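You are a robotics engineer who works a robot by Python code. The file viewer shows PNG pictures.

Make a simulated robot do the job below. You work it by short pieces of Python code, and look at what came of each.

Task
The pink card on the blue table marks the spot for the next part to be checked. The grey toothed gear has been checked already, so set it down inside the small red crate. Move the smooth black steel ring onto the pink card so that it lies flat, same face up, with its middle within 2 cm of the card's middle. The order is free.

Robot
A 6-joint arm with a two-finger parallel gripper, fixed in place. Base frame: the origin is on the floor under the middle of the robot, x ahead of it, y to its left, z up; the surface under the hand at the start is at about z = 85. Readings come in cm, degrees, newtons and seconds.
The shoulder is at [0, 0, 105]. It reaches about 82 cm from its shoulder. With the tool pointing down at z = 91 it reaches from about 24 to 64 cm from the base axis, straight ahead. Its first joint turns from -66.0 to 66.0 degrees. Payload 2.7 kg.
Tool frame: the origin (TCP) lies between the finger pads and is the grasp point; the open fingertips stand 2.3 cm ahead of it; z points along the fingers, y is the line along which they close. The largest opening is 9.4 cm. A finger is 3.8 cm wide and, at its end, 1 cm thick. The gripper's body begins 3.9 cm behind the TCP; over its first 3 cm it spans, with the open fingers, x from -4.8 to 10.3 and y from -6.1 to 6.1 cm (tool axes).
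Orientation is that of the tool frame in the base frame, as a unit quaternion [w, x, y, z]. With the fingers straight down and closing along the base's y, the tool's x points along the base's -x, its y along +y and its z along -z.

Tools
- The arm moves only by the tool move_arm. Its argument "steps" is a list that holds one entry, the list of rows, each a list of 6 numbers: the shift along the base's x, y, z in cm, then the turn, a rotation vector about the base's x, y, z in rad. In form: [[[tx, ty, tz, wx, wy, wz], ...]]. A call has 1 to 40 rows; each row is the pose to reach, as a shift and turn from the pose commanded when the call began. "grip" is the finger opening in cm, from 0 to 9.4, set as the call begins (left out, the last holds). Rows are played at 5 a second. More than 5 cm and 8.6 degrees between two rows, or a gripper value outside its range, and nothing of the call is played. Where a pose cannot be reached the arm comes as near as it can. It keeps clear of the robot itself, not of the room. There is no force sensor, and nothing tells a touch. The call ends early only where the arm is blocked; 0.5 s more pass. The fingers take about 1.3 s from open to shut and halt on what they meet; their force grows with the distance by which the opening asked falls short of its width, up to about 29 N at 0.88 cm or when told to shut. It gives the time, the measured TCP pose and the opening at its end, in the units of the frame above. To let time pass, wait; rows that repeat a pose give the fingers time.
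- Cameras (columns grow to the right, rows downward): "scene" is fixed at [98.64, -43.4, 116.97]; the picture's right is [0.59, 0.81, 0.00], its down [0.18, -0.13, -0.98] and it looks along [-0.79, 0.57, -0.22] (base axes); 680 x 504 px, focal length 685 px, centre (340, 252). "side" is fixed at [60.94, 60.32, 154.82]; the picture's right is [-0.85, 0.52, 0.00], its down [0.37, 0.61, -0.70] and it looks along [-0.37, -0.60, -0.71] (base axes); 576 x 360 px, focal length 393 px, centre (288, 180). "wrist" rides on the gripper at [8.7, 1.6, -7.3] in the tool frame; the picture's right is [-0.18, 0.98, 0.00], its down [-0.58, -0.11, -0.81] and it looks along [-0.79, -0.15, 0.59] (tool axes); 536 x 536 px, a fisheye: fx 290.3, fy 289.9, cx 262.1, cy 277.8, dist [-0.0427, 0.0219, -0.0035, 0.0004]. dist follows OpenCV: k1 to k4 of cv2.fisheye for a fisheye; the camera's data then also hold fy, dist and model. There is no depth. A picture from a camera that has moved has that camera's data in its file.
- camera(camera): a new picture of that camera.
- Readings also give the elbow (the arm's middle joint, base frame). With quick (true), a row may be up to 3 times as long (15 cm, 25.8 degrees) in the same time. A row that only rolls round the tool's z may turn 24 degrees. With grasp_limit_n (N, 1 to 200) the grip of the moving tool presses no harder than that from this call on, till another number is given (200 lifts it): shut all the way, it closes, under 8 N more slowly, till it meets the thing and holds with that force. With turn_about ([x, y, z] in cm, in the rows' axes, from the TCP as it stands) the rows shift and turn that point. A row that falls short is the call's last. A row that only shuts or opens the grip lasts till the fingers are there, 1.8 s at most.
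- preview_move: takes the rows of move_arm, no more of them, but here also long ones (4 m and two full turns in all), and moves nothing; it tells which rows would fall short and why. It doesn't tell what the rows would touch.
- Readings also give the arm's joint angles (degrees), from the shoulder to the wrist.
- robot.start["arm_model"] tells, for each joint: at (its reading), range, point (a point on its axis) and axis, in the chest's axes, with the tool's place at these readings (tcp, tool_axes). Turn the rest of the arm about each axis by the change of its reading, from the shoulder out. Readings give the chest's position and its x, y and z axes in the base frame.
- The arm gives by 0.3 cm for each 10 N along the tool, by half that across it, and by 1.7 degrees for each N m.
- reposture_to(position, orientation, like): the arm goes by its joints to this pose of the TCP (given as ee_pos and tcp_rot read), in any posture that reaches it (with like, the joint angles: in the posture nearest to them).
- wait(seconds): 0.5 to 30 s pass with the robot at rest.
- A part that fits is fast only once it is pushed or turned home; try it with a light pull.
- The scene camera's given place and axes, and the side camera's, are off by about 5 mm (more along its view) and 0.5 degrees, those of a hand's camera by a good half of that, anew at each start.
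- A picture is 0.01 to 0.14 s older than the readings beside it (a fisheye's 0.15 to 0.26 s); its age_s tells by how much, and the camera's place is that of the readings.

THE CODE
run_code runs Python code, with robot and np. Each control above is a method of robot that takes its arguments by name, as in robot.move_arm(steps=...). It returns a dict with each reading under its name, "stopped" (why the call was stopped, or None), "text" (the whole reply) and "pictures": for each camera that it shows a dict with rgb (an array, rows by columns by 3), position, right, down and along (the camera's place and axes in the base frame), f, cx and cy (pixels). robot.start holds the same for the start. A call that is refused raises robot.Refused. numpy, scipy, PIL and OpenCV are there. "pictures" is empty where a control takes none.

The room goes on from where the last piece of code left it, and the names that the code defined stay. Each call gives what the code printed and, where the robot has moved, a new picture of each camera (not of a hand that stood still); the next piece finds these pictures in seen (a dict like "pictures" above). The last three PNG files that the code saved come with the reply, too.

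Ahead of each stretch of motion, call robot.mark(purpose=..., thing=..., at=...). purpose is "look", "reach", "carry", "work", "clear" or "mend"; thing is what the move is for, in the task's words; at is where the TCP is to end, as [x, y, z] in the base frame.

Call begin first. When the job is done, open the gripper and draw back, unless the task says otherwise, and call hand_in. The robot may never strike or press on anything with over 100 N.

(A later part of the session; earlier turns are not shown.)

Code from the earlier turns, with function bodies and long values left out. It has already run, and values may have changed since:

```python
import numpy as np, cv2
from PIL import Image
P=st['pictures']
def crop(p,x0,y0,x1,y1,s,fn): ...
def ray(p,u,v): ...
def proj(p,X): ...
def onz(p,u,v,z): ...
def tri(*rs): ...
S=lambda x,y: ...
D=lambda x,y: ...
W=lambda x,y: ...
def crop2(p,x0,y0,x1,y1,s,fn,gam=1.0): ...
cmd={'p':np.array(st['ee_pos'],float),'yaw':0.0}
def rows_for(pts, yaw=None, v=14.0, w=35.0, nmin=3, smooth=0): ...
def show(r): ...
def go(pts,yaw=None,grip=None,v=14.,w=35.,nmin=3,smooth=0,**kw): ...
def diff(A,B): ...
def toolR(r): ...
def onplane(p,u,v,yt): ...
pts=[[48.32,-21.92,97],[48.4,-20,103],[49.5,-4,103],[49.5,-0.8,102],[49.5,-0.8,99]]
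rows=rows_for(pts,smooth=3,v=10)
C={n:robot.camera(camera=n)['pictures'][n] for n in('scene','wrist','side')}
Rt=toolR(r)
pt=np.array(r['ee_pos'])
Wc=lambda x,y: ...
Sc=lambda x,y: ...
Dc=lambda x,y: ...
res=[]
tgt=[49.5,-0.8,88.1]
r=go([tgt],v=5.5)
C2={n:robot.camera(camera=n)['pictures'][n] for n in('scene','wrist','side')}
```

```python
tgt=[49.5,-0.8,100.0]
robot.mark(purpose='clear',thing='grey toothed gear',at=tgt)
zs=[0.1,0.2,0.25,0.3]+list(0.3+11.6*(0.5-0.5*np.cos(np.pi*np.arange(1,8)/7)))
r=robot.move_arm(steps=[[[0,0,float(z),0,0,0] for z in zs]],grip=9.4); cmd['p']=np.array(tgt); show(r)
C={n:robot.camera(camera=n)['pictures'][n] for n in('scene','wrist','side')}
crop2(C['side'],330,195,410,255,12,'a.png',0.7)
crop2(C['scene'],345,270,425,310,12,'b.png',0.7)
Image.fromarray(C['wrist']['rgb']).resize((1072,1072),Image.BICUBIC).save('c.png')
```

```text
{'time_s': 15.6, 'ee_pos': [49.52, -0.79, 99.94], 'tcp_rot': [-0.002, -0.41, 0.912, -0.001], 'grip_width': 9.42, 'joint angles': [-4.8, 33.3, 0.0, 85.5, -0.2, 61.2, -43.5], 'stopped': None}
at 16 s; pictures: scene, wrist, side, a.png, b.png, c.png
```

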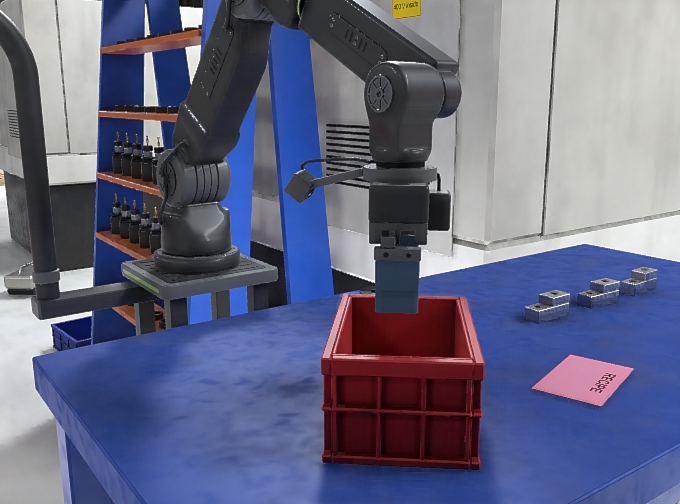

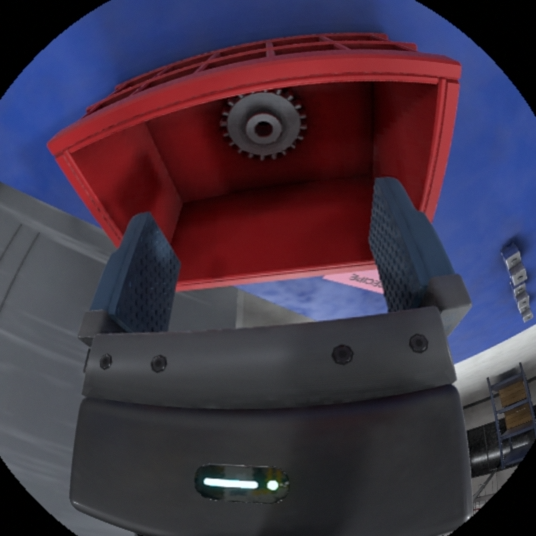

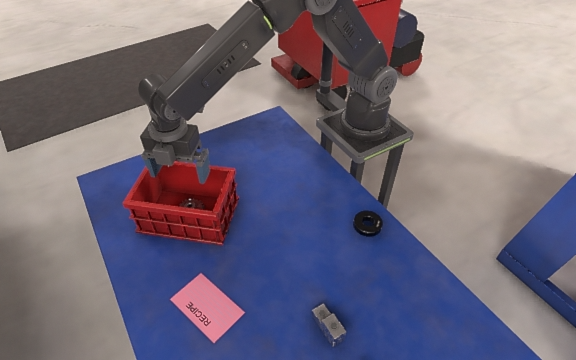

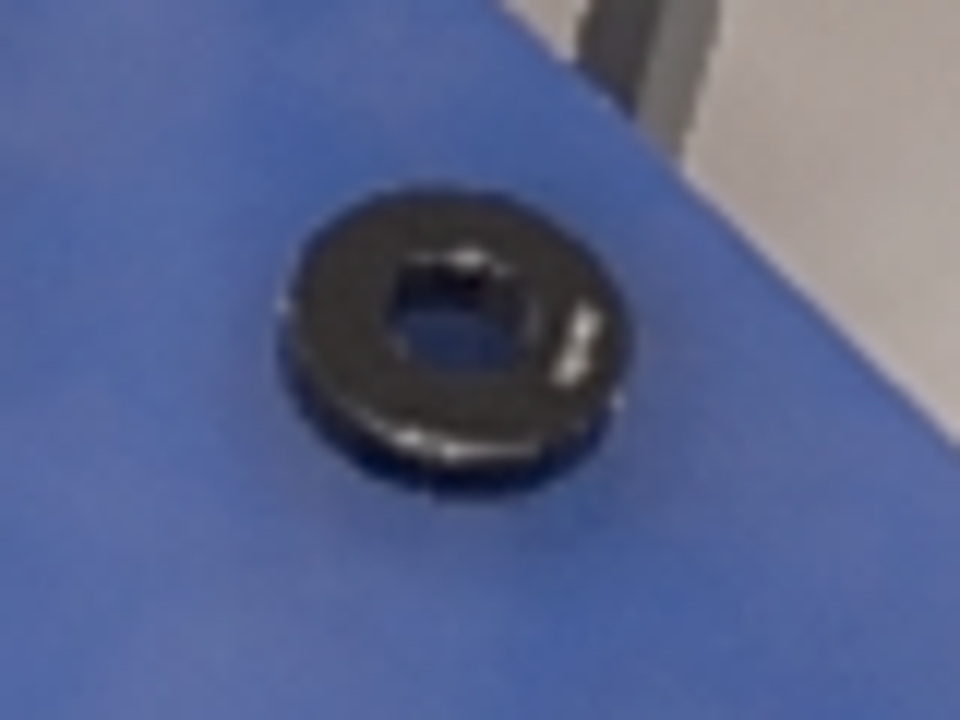

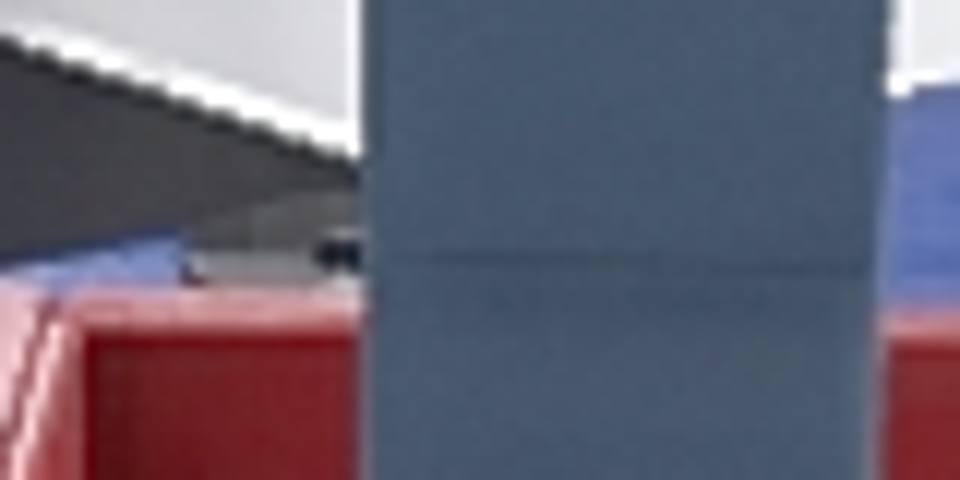

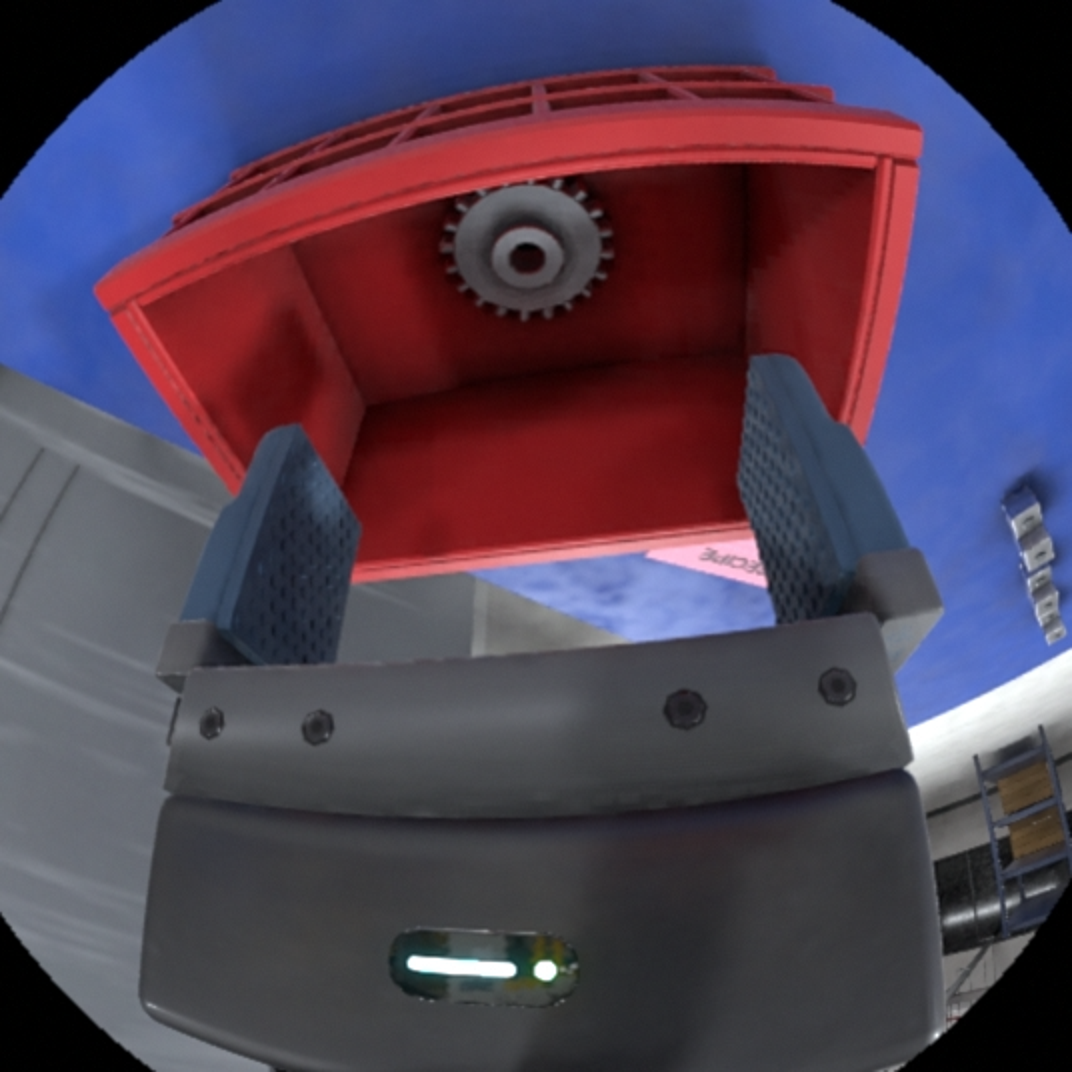

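```python
print('plate corner',tri(ray(P['scene'],278,267),ray(P['side'],360,156)),tri(ray(P['scene'],166,287),ray(P['side'],317,122)))
print('plate',[onz(P['side'],u,v,92.3).round(1) for u,v in[(360,156),(413,132),(317,122)]])
print('tnut',onz(P['side'],100+935/4,130+783/4,88))
pts=[[40,6,101.5],[20,21,101],[17.3,23.1,98],[17.3,23.1,93]]
rows=rows_for(pts,smooth=3,v=14)
print((np.array(rows)[:,:3]+cmd['p']).round(1))
print(robot.preview_move(steps=[rows])['text'])
p0=cmd['p']
print(robot.preview_move(steps=[[[*map(float,np.array(q)-p0),0,0,0] for q in([17.3,23.1,93],[17.3,23.1,87.7],[17.3,23.1,94],[55.5,22.3,94],[55.5,22.3,87.7],[55.5,22.3,101])]])['text'])
```

```text
plate corner (array([ 9.18,  9.15, 91.31]), [0.28, 0.28]) (array([ 9.27, -8.8 , 90.66]), [0.23, 0.23])
plate [array([ 9.7,  9.7, 92.3]), array([-7.6,  9.5, 92.3]), array([10.8, -6.7, 92.3])]
tnut [38.26865652 38.70677038 88.        ]
[[ 49.2  -0.6 100.1]
 [ 48.1   0.2 100.2]
 [ 46.5   1.4 100.4]
 [ 44.2   3.  100.7]
 [ 41.5   5.  100.9]
 [ 38.4   7.3 101. ]
 [ 35.1   9.7 101.1]
 [ 31.6  12.3 101. ]
 [ 28.1  14.9 100.8]
 [ 24.8  17.4 100.4]
 [ 21.7  19.7  99.8]
 [ 19.2  21.6  98.7]
 [ 17.8  22.7  96.7]
 [ 17.4  23.   94.7]
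 [ 17.3  23.1  93.4]
 [ 17.3  23.1  93. ]]
every row is in reach
every row is in reach
at 16 s; pictures: scene, wrist, side
```

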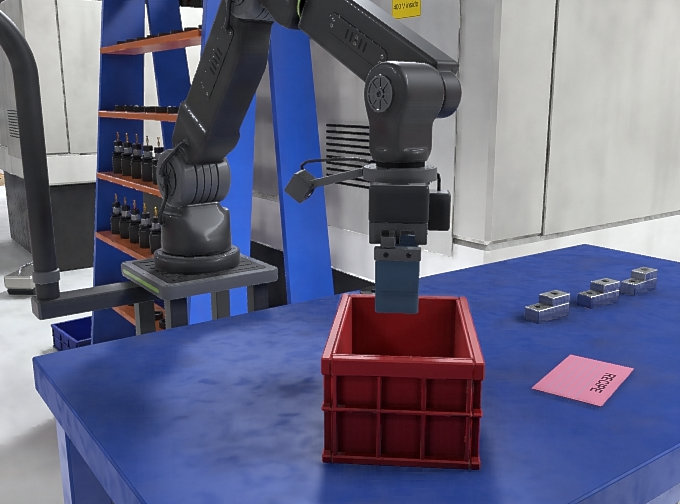

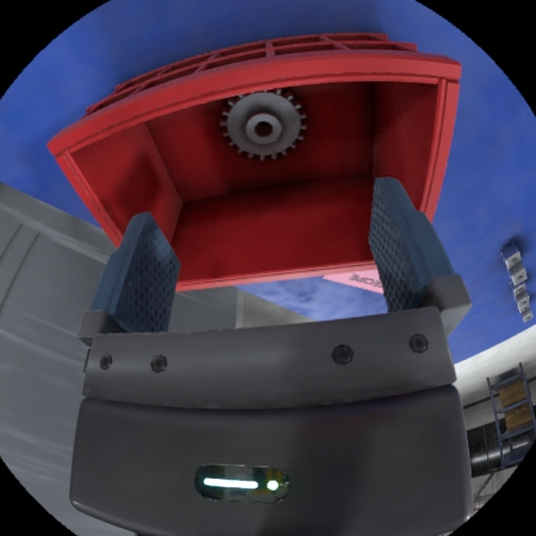

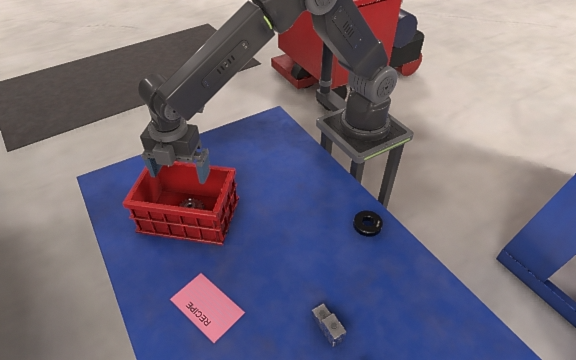

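```python
robot.mark(purpose='reach',thing='smooth black steel ring',at=pts[-1])
r=go(pts,smooth=3,v=14)
C={n:robot.camera(camera=n)['pictures'][n] for n in('scene','wrist','side')}
crop2(C['side'],310,150,430,260,9,'a.png',0.7)
crop2(C['scene'],320,220,440,310,9,'b.png',0.7)
Image.fromarray(C['wrist']['rgb']).resize((1072,1072),Image.BICUBIC).save('c.png')
print(C['wrist']['position'])
```

```text
{'time_s': 19.1, 'ee_pos': [17.21, 23.26, 92.79], 'tcp_rot': [-0.002, -0.41, 0.912, -0.001], 'grip_width': 9.42, 'joint angles': [-63.0, 11.8, 0.0, 136.3, 0.1, 32.2, 14.5], 'stopped': None}
[ 10.15  17.76 100.4 ]
at 19 s; pictures: scene, wrist, side, a.png, b.png, c.png
```

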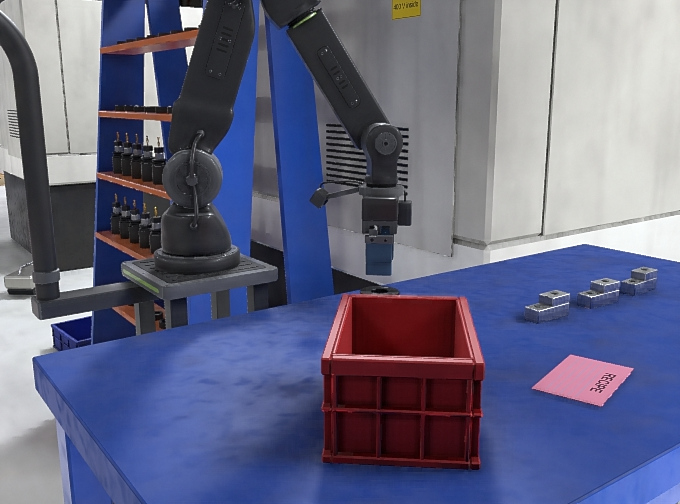

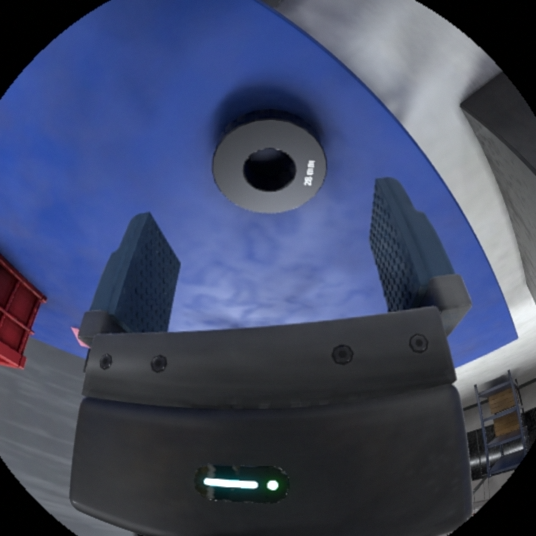

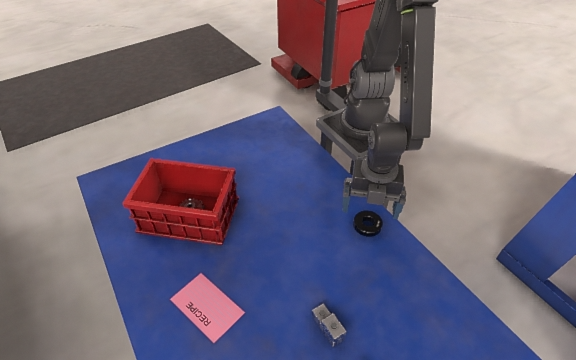

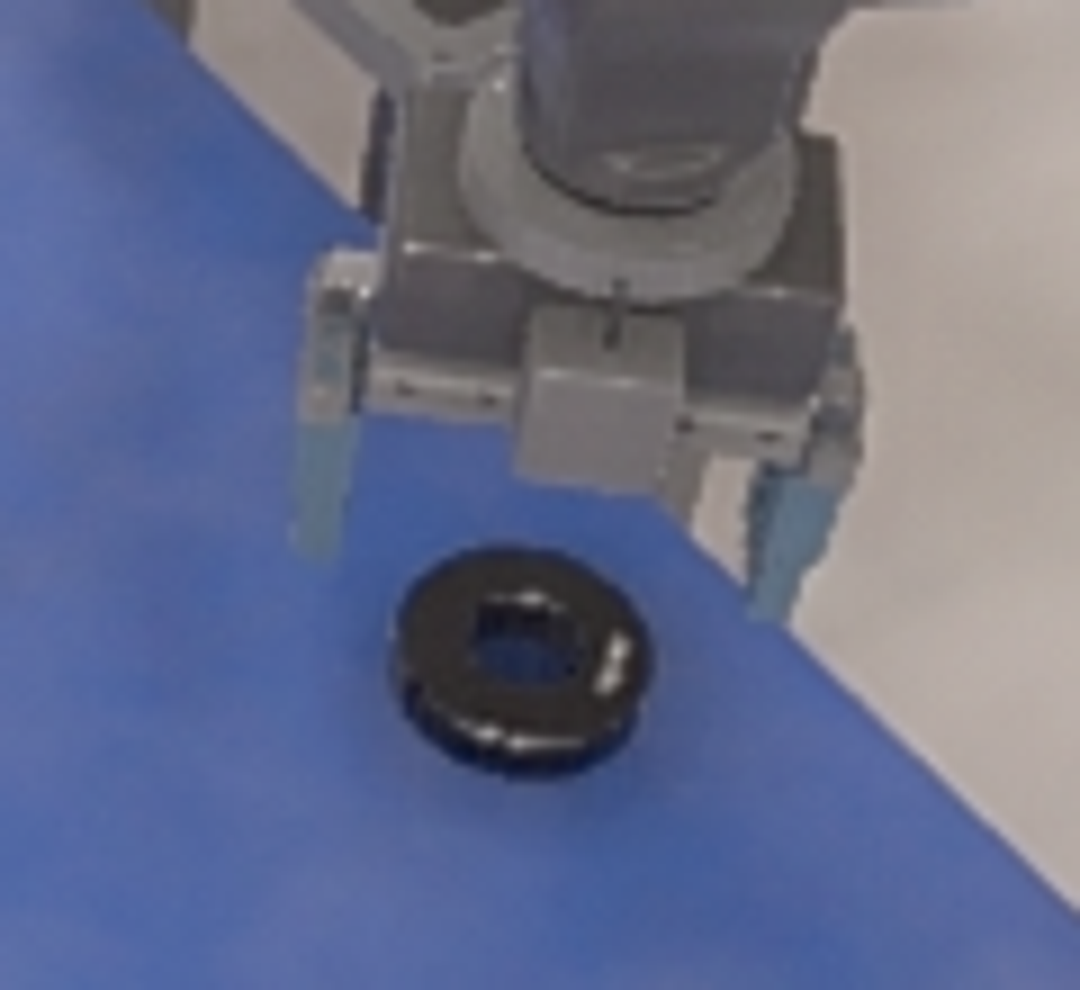

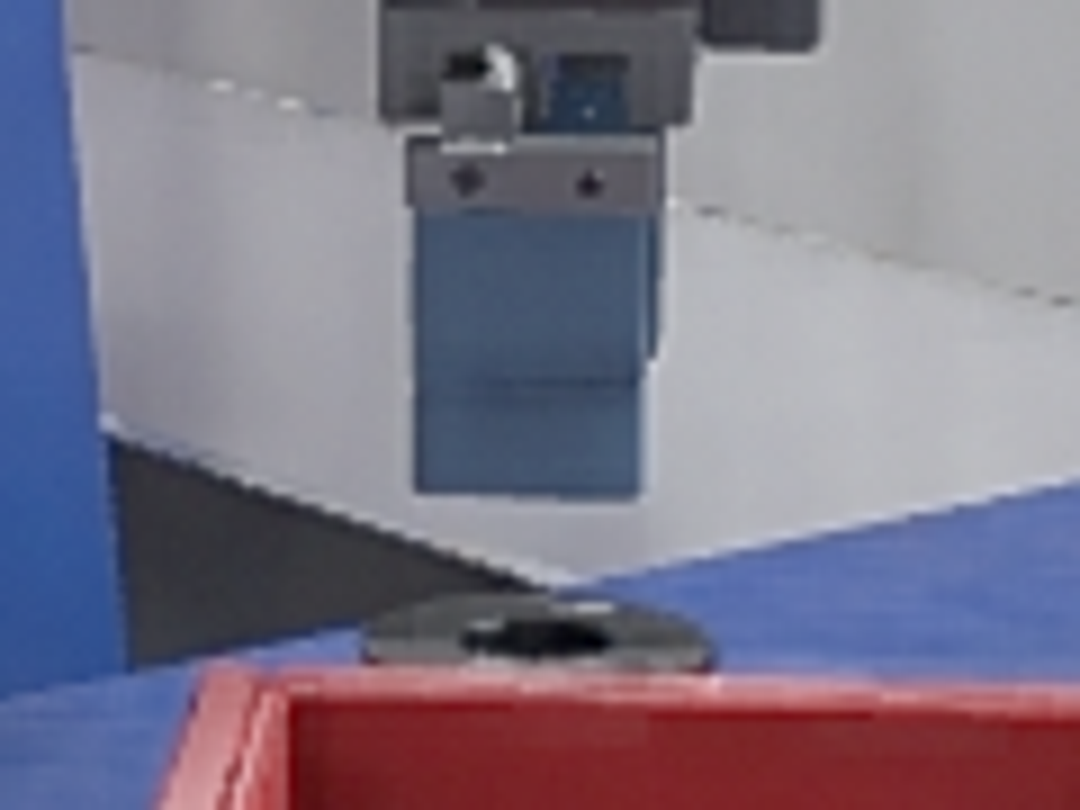

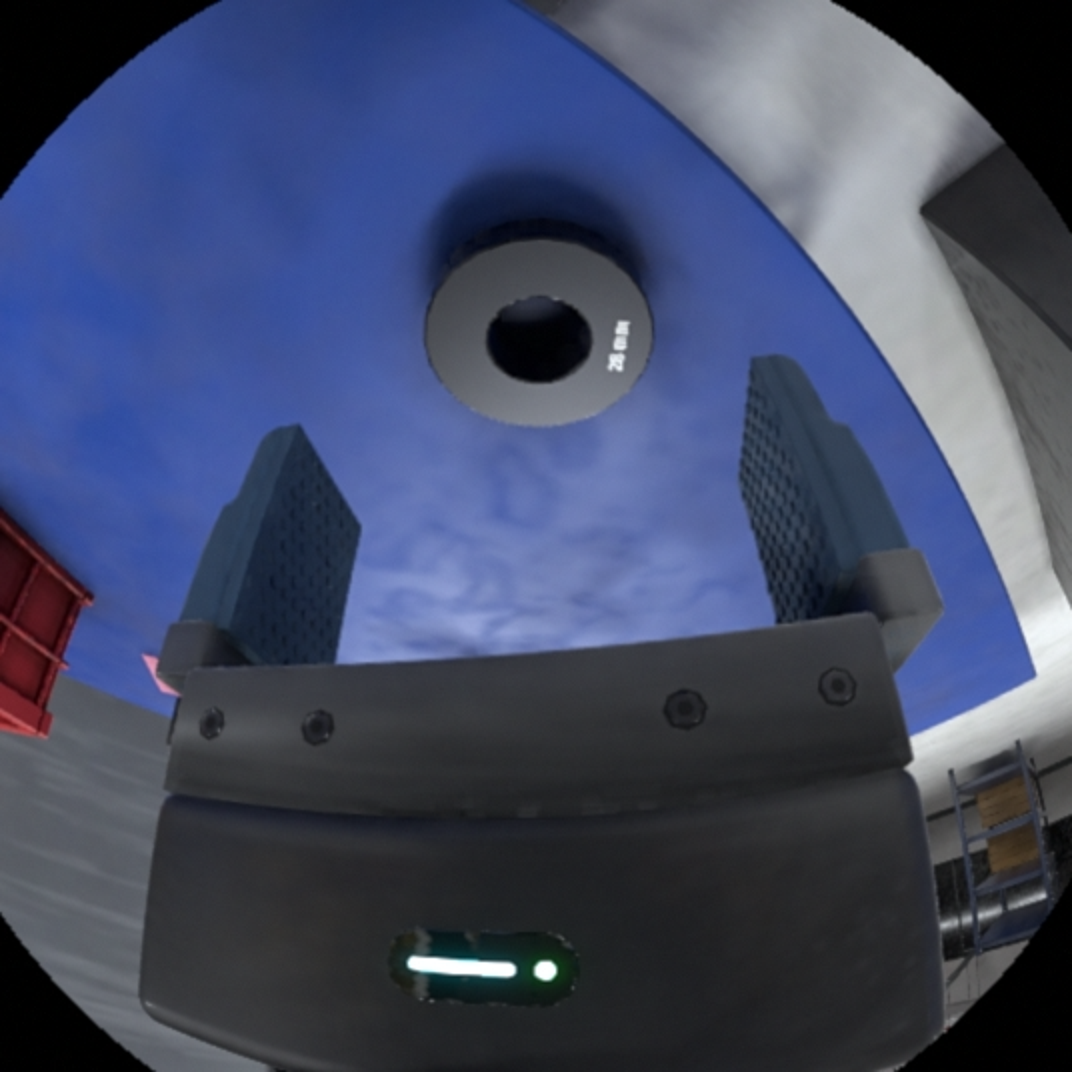

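```python
a=ray(C['wrist'],539.5/2,339/2); b=ray(C['scene'],320+538/9,220+636/9); c=ray(C['side'],310+526/9,150+642/9)
print(tri(a,b,c),tri(a,b),tri(a,c),tri(b,c))
X=tri(a,b,c)[0]
print('hole dia',np.linalg.norm(onz(C['wrist'],487/2,341/2,X[2])-onz(C['wrist'],592/2,338/2,X[2])),'outer',np.linalg.norm(onz(C['wrist'],425/2,335/2,X[2])-onz(C['wrist'],654/2,332/2,X[2])))
e=onz(C['wrist'],540/2,238/2,X[2]); print('bottom',tri(ray(C['wrist'],540/2,218/2),(e,np.array([0,0,1.]))))
print(cmd)
```

```text
(array([16.98, 23.27, 86.64]), [0.29, 0.17, 0.29]) (array([16.8 , 23.48, 86.57]), [0.12, 0.12]) (array([16.91, 23.18, 86.53]), [0.27, 0.27]) (array([17.31, 23.17, 86.83]), [0.03, 0.03])
hole dia 2.8914277527997996 outer 6.307078490681541
bottom (array([14.25, 21.43, 85.08]), [0.02, 0.02])
{'p': array([17.3, 23.1, 93. ]), 'yaw': 48.5}
at 19 s; pictures: none, as the robot has not moved
```

```python
tgt=[17.2,23.15,87.9]
robot.mark(purpose='reach',thing='smooth black steel ring',at=tgt)
r=go([tgt],v=5)
C={n:robot.camera(camera=n)['pictures'][n] for n in('scene','wrist','side')}
crop2(C['side'],310,150,430,260,9,'a.png',0.7)
Image.fromarray(C['wrist']['rgb']).resize((1072,1072),Image.BICUBIC).save('c.png')
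print(C['wrist']['position'])
```

```text
{'time_s': 20.6, 'ee_pos': [17.17, 23.03, 88.07], 'tcp_rot': [-0.002, -0.411, 0.912, -0.001], 'grip_width': 9.42, 'joint angles': [-63.0, 20.7, 0.0, 137.4, 0.1, 22.1, 14.4], 'stopped': None}
[10.1  17.69 95.46]
at 21 s; pictures: scene, wrist, side, a.png, c.png
```

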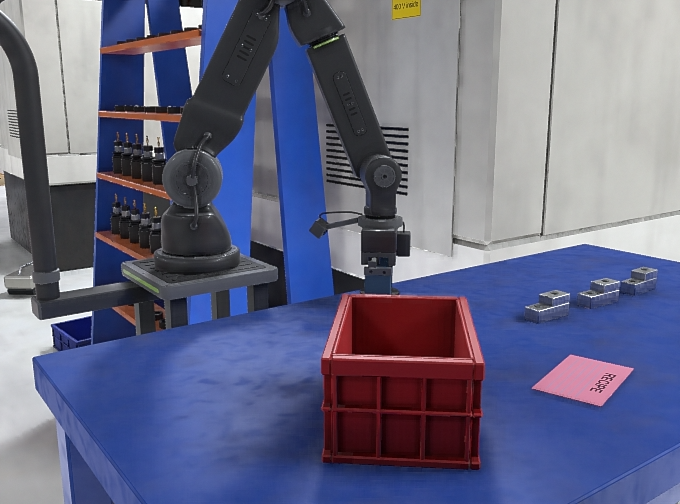

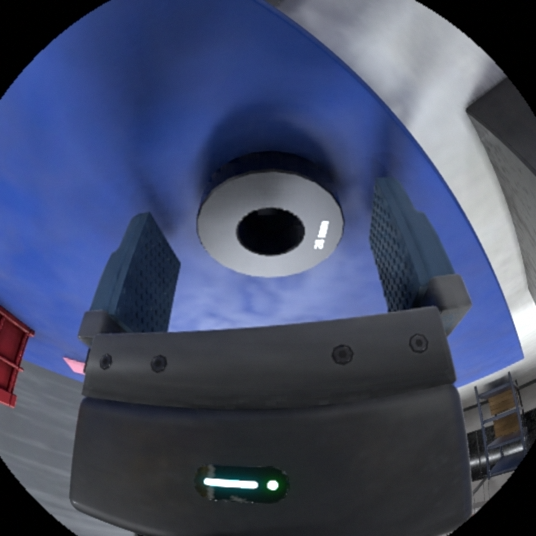

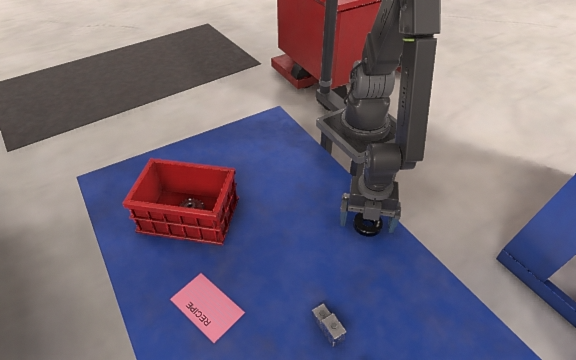

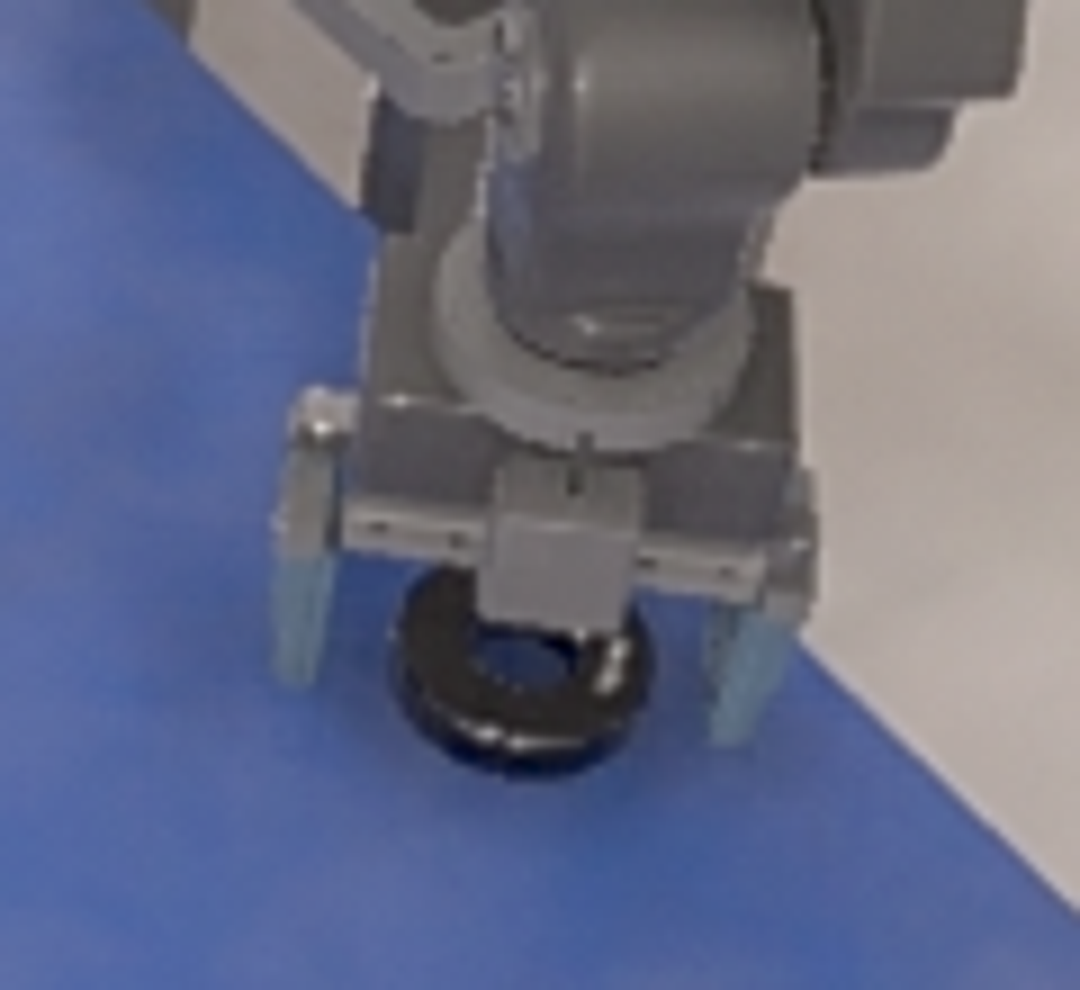

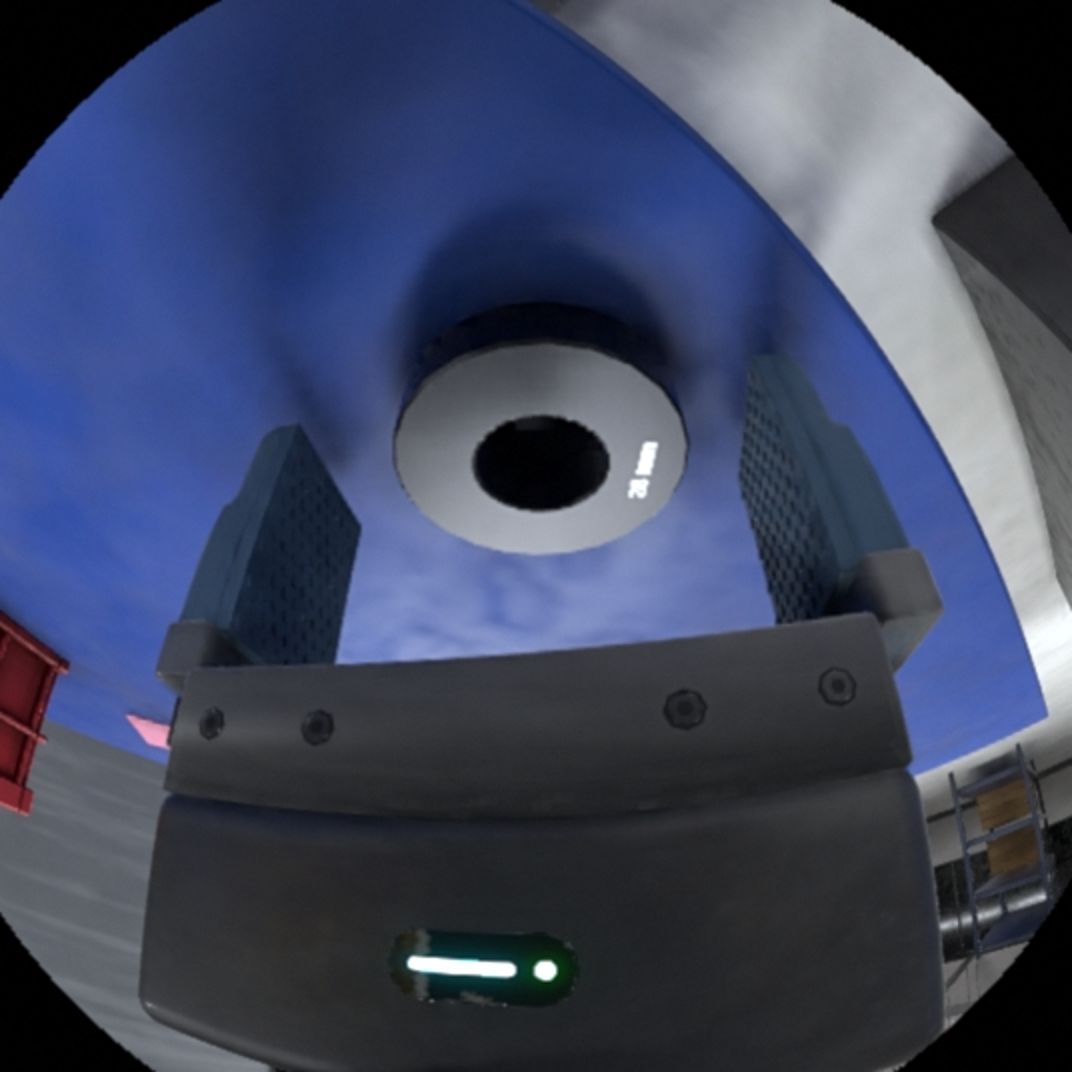

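```python
tgt=[17.05,23.27,87.7]
robot.mark(purpose='reach',thing='smooth black steel ring',at=tgt)
r=go([tgt],grip=0,nmin=4)
C={n:robot.camera(camera=n)['pictures'][n] for n in('scene','wrist','side')}
G=C['wrist']; gz=r['ee_pos'][2]
Image.fromarray(C['wrist']['rgb']).resize((1072,1072),Image.BICUBIC).save('c.png')
print(C['wrist']['position'])
def card_centre(p,z=85.35):
    a=p['rgb'].astype(int); m=((a[...,0]>150)&(a[...,0]-a[...,1]>45)&(a[...,2]>110)&(a[...,1]>80)).astype(np.uint8)
    n,l,s,c=cv2.connectedComponentsWithStats(m); i=1+np.argmax(s[1:,4])
    cn=max(cv2.findContours((l==i).astype(np.uint8),cv2.RETR_EXTERNAL,cv2.CHAIN_APPROX_NONE)[0],key=len)[:,0]
    Q=np.array([onz(p,u+.5,v+.5,z)[:2] for u,v in cn],np.float32)
    return cv2.minAreaRect(Q)
print(card_centre(P['side']),card_centre(C['side']))
```

```text
{'time_s': 22.4, 'ee_pos': [17.1, 23.11, 87.98], 'tcp_rot': [-0.001, -0.411, 0.912, 0.0], 'grip_width': 6.21, 'joint angles': [-63.4, 20.9, 0.0, 137.6, 0.0, 21.7, 14.8], 'stopped': None}
[ 9.95 17.54 95.33]
((55.46893310546875, 22.150257110595703), (7.58461856842041, 12.688411712646484), 17.068788528442383) ((55.469146728515625, 22.14955711364746), (7.58461856842041, 12.6869478225708), 17.068788528442383)
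at 22 s; pictures: scene, wrist, side, c.png
```

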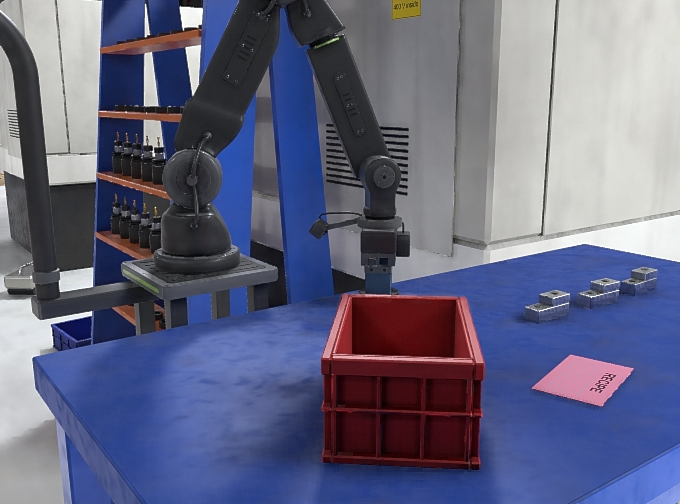

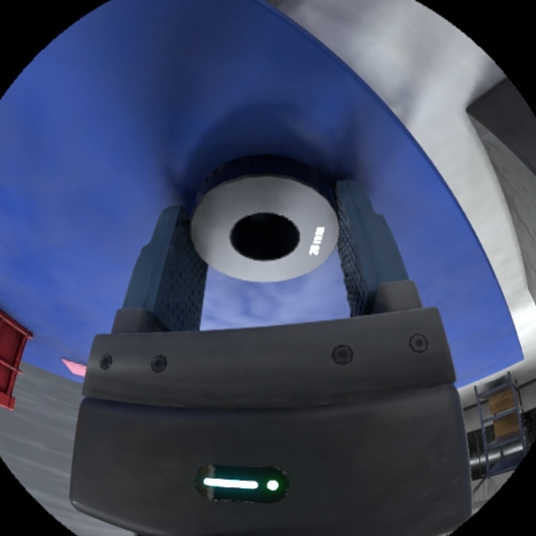

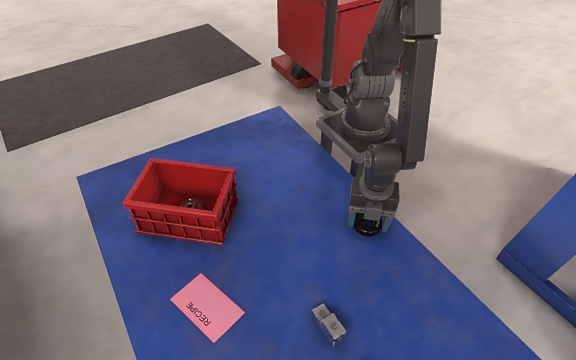

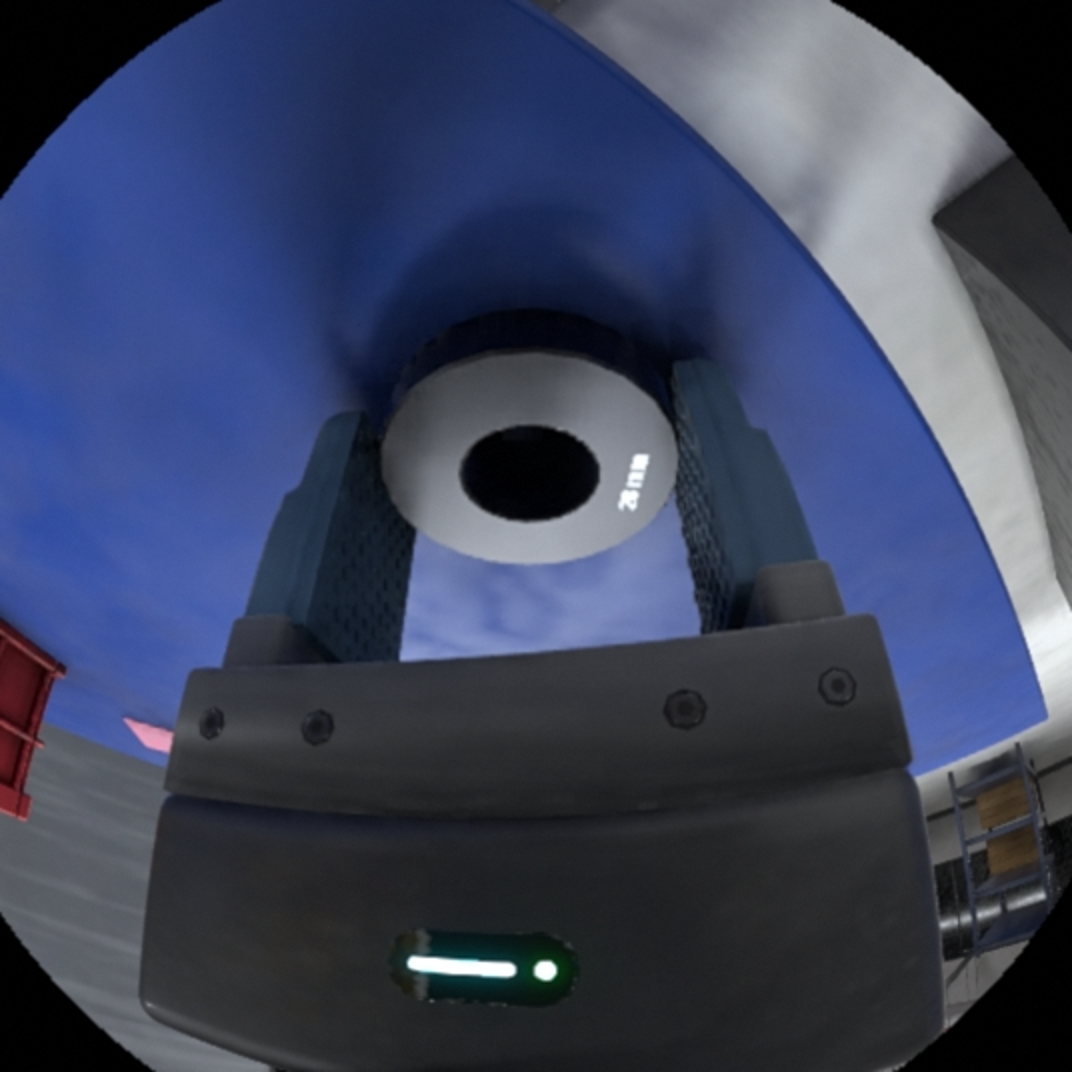

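```python
pts=[[17.1,23.27,93],[22,23.2,96],[50,22.3,96],[55.5,22.2,94.5],[55.5,22.2,90.8]]
rows=rows_for(pts,25,smooth=3,v=13)
print((np.array(rows)[:,:3]+cmd['p']).round(1)); pv=robot.preview_move(steps=[rows])['text']; print(pv)
if 'every row' in pv:
    robot.mark(purpose='carry',thing='smooth black steel ring',at=pts[-1])
    r=go(pts,25,smooth=3,v=13)
    C={n:robot.camera(camera=n)['pictures'][n] for n in('scene','wrist','side')}
    crop2(C['scene'],500,290,680,430,6,'a.png',0.8)
    Image.fromarray(C['wrist']['rgb']).resize((1072,1072),Image.BICUBIC).save('c.png')
    print(C['wrist']['position'])
```

```text
[[17.1 23.3 88. ]
 [17.1 23.3 89.1]
 [17.5 23.3 90.7]
 [18.5 23.2 92.7]
 [20.9 23.2 94.2]
 [24.  23.1 95. ]
 [27.5 23.  95.5]
 [31.4 22.9 95.7]
 [35.3 22.8 95.8]
 [39.2 22.6 95.9]
 [43.1 22.5 95.8]
 [46.7 22.4 95.6]
 [49.9 22.3 95.3]
 [52.6 22.3 94.8]
 [54.6 22.2 93.6]
 [55.3 22.2 92.2]
 [55.5 22.2 91.1]
 [55.5 22.2 90.8]]
every row is in reach
{'time_s': 26.5, 'ee_pos': [55.49, 21.97, 90.91], 'tcp_rot': [0.002, -0.217, 0.976, 0.001], 'grip_width': 6.2, 'joint angles': [-26.3, 59.9, 0.0, 54.1, 0.2, 65.7, 1.2], 'stopped': None}
[46.92 19.63 98.3 ]
at 26 s; pictures: scene, wrist, side, a.png, c.png
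```

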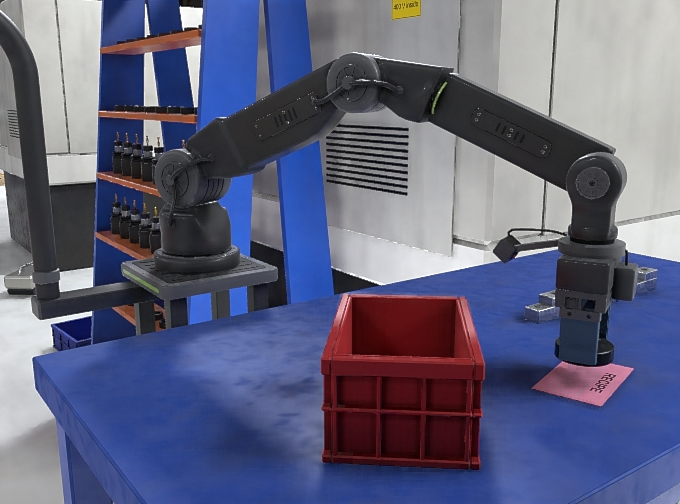

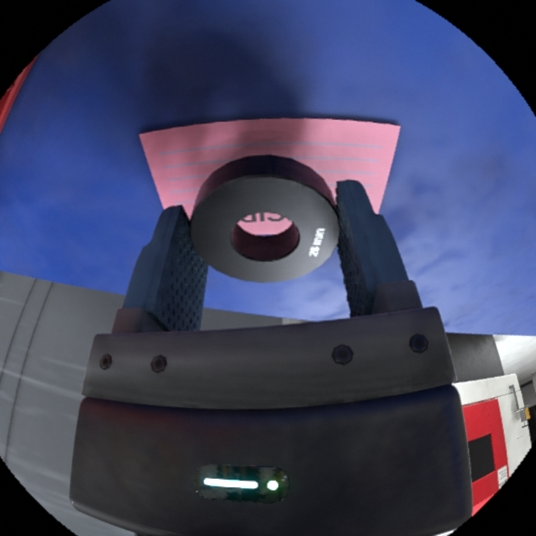

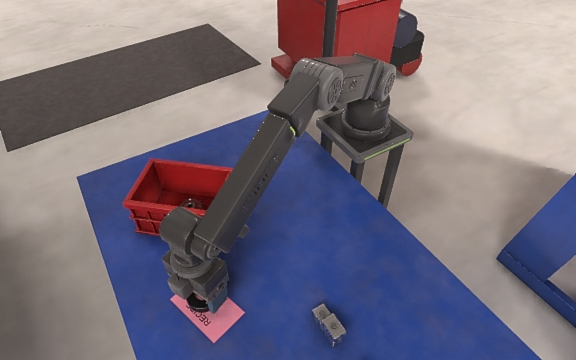

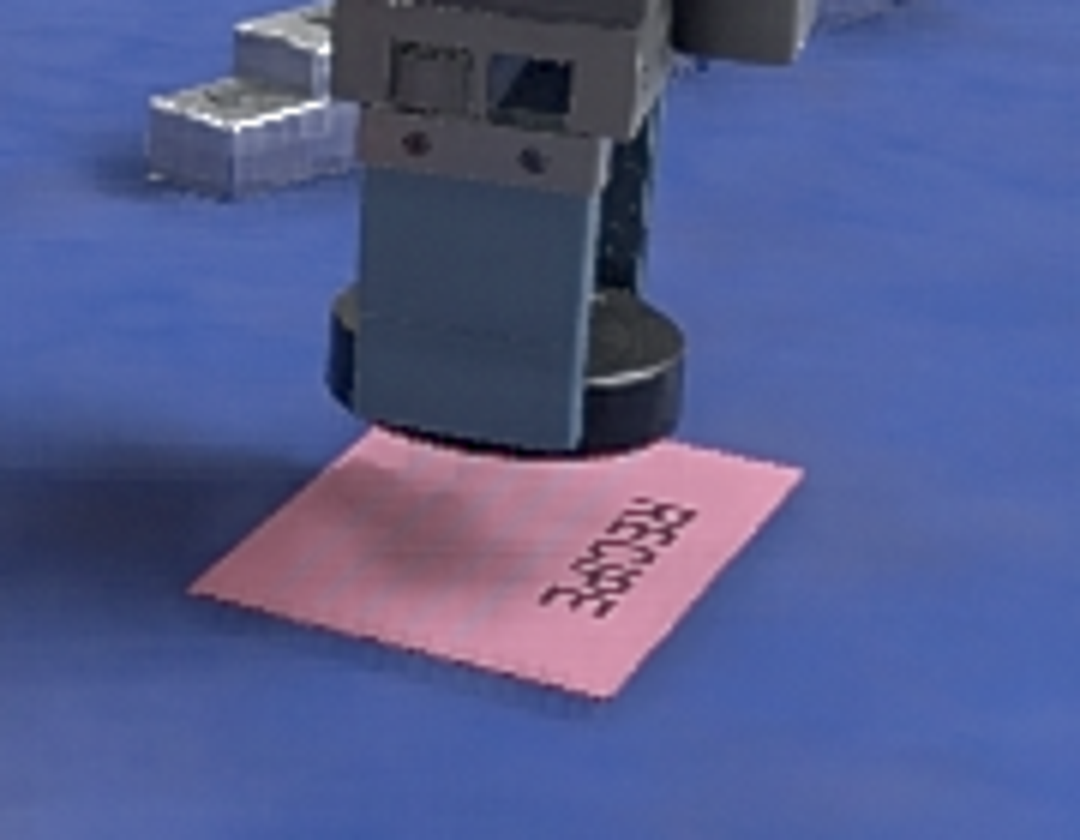

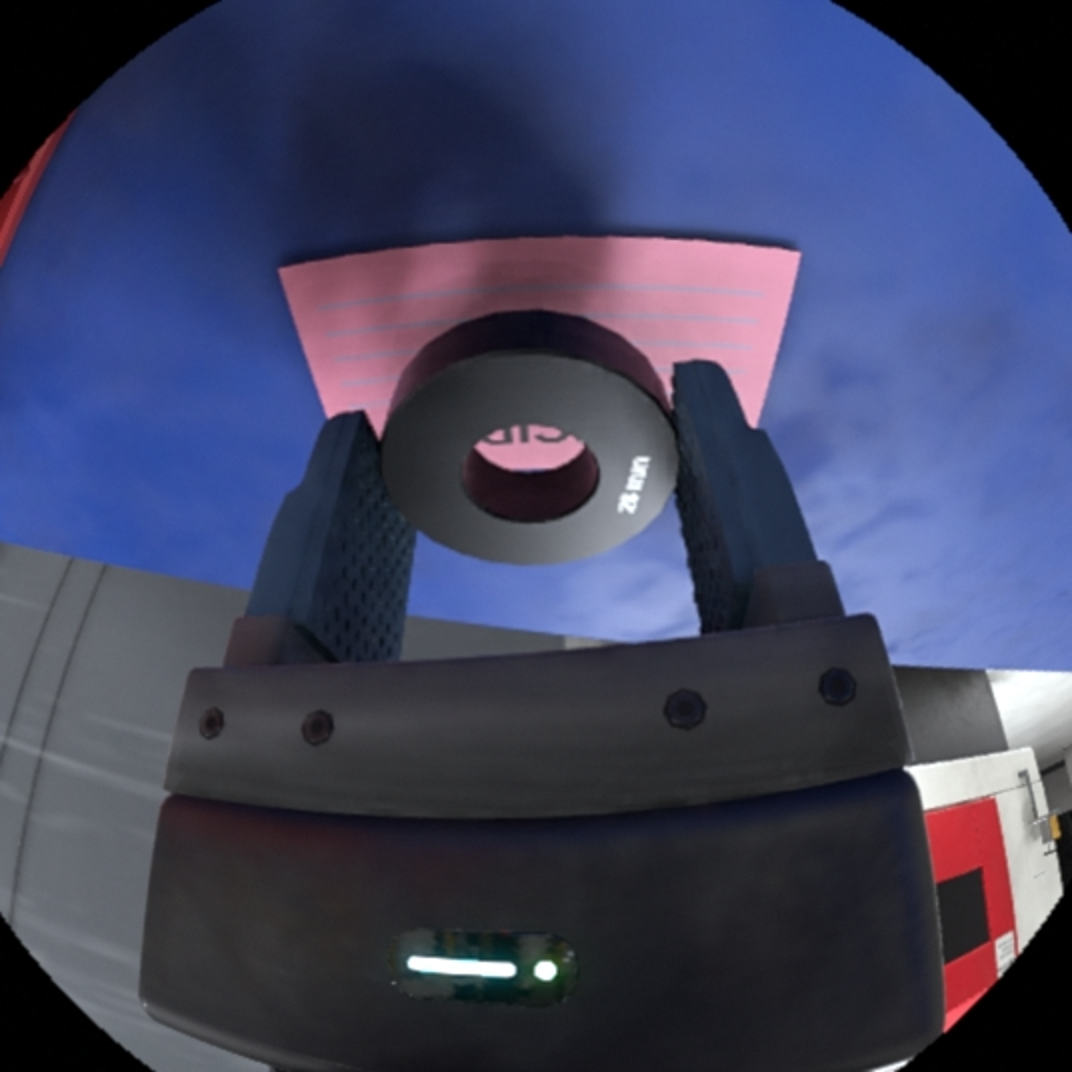

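```python
c1=onz(C['wrist'],278/2,268/2,85.3); c2=onz(C['wrist'],801/2,252/2,85.3)
d=(c2-c1); L=np.linalg.norm(d); nrm=np.array([d[1],-d[0],0])/L
cc=(c1+c2)/2+nrm*3.8*L/12.7
rc=onz(C['wrist'],530/2,472/2,r['ee_pos'][2]-1.25)
print(L,'card',cc,'ring',rc)
off=np.clip((cc-rc)[:2],-0.6,0.6); print(off)
tgt=[55.5+off[0],22.2+off[1],87.8]
robot.mark(purpose='carry',thing='smooth black steel ring',at=[float(x) for x in tgt])
r=go([[tgt[0],tgt[1],89.5],tgt],smooth=2,v=3)
C={n:robot.camera(camera=n)['pictures'][n] for n in('scene','wrist','side')}
crop2(C['scene'],500,290,680,430,6,'a.png',0.8)
Image.fromarray(C['wrist']['rgb']).resize((1072,1072),Image.BICUBIC).save('c.png')
print(C['wrist']['position'])
```

```text
13.090462754350556 card [55.70320532 22.48297809 85.3       ] ring [55.47120489 21.97093412 89.66      ]
[0.23200043 0.51204397]
{'time_s': 27.8, 'ee_pos': [55.71, 22.67, 88.19], 'tcp_rot': [0.004, -0.216, 0.976, 0.0], 'grip_width': 6.2, 'joint angles': [-26.7, 63.4, 0.0, 52.4, -0.1, 63.8, 1.8], 'stopped': None}
[47.08 20.31 95.5 ]
at 28 s; pictures: scene, wrist, side, a.png, c.png
```

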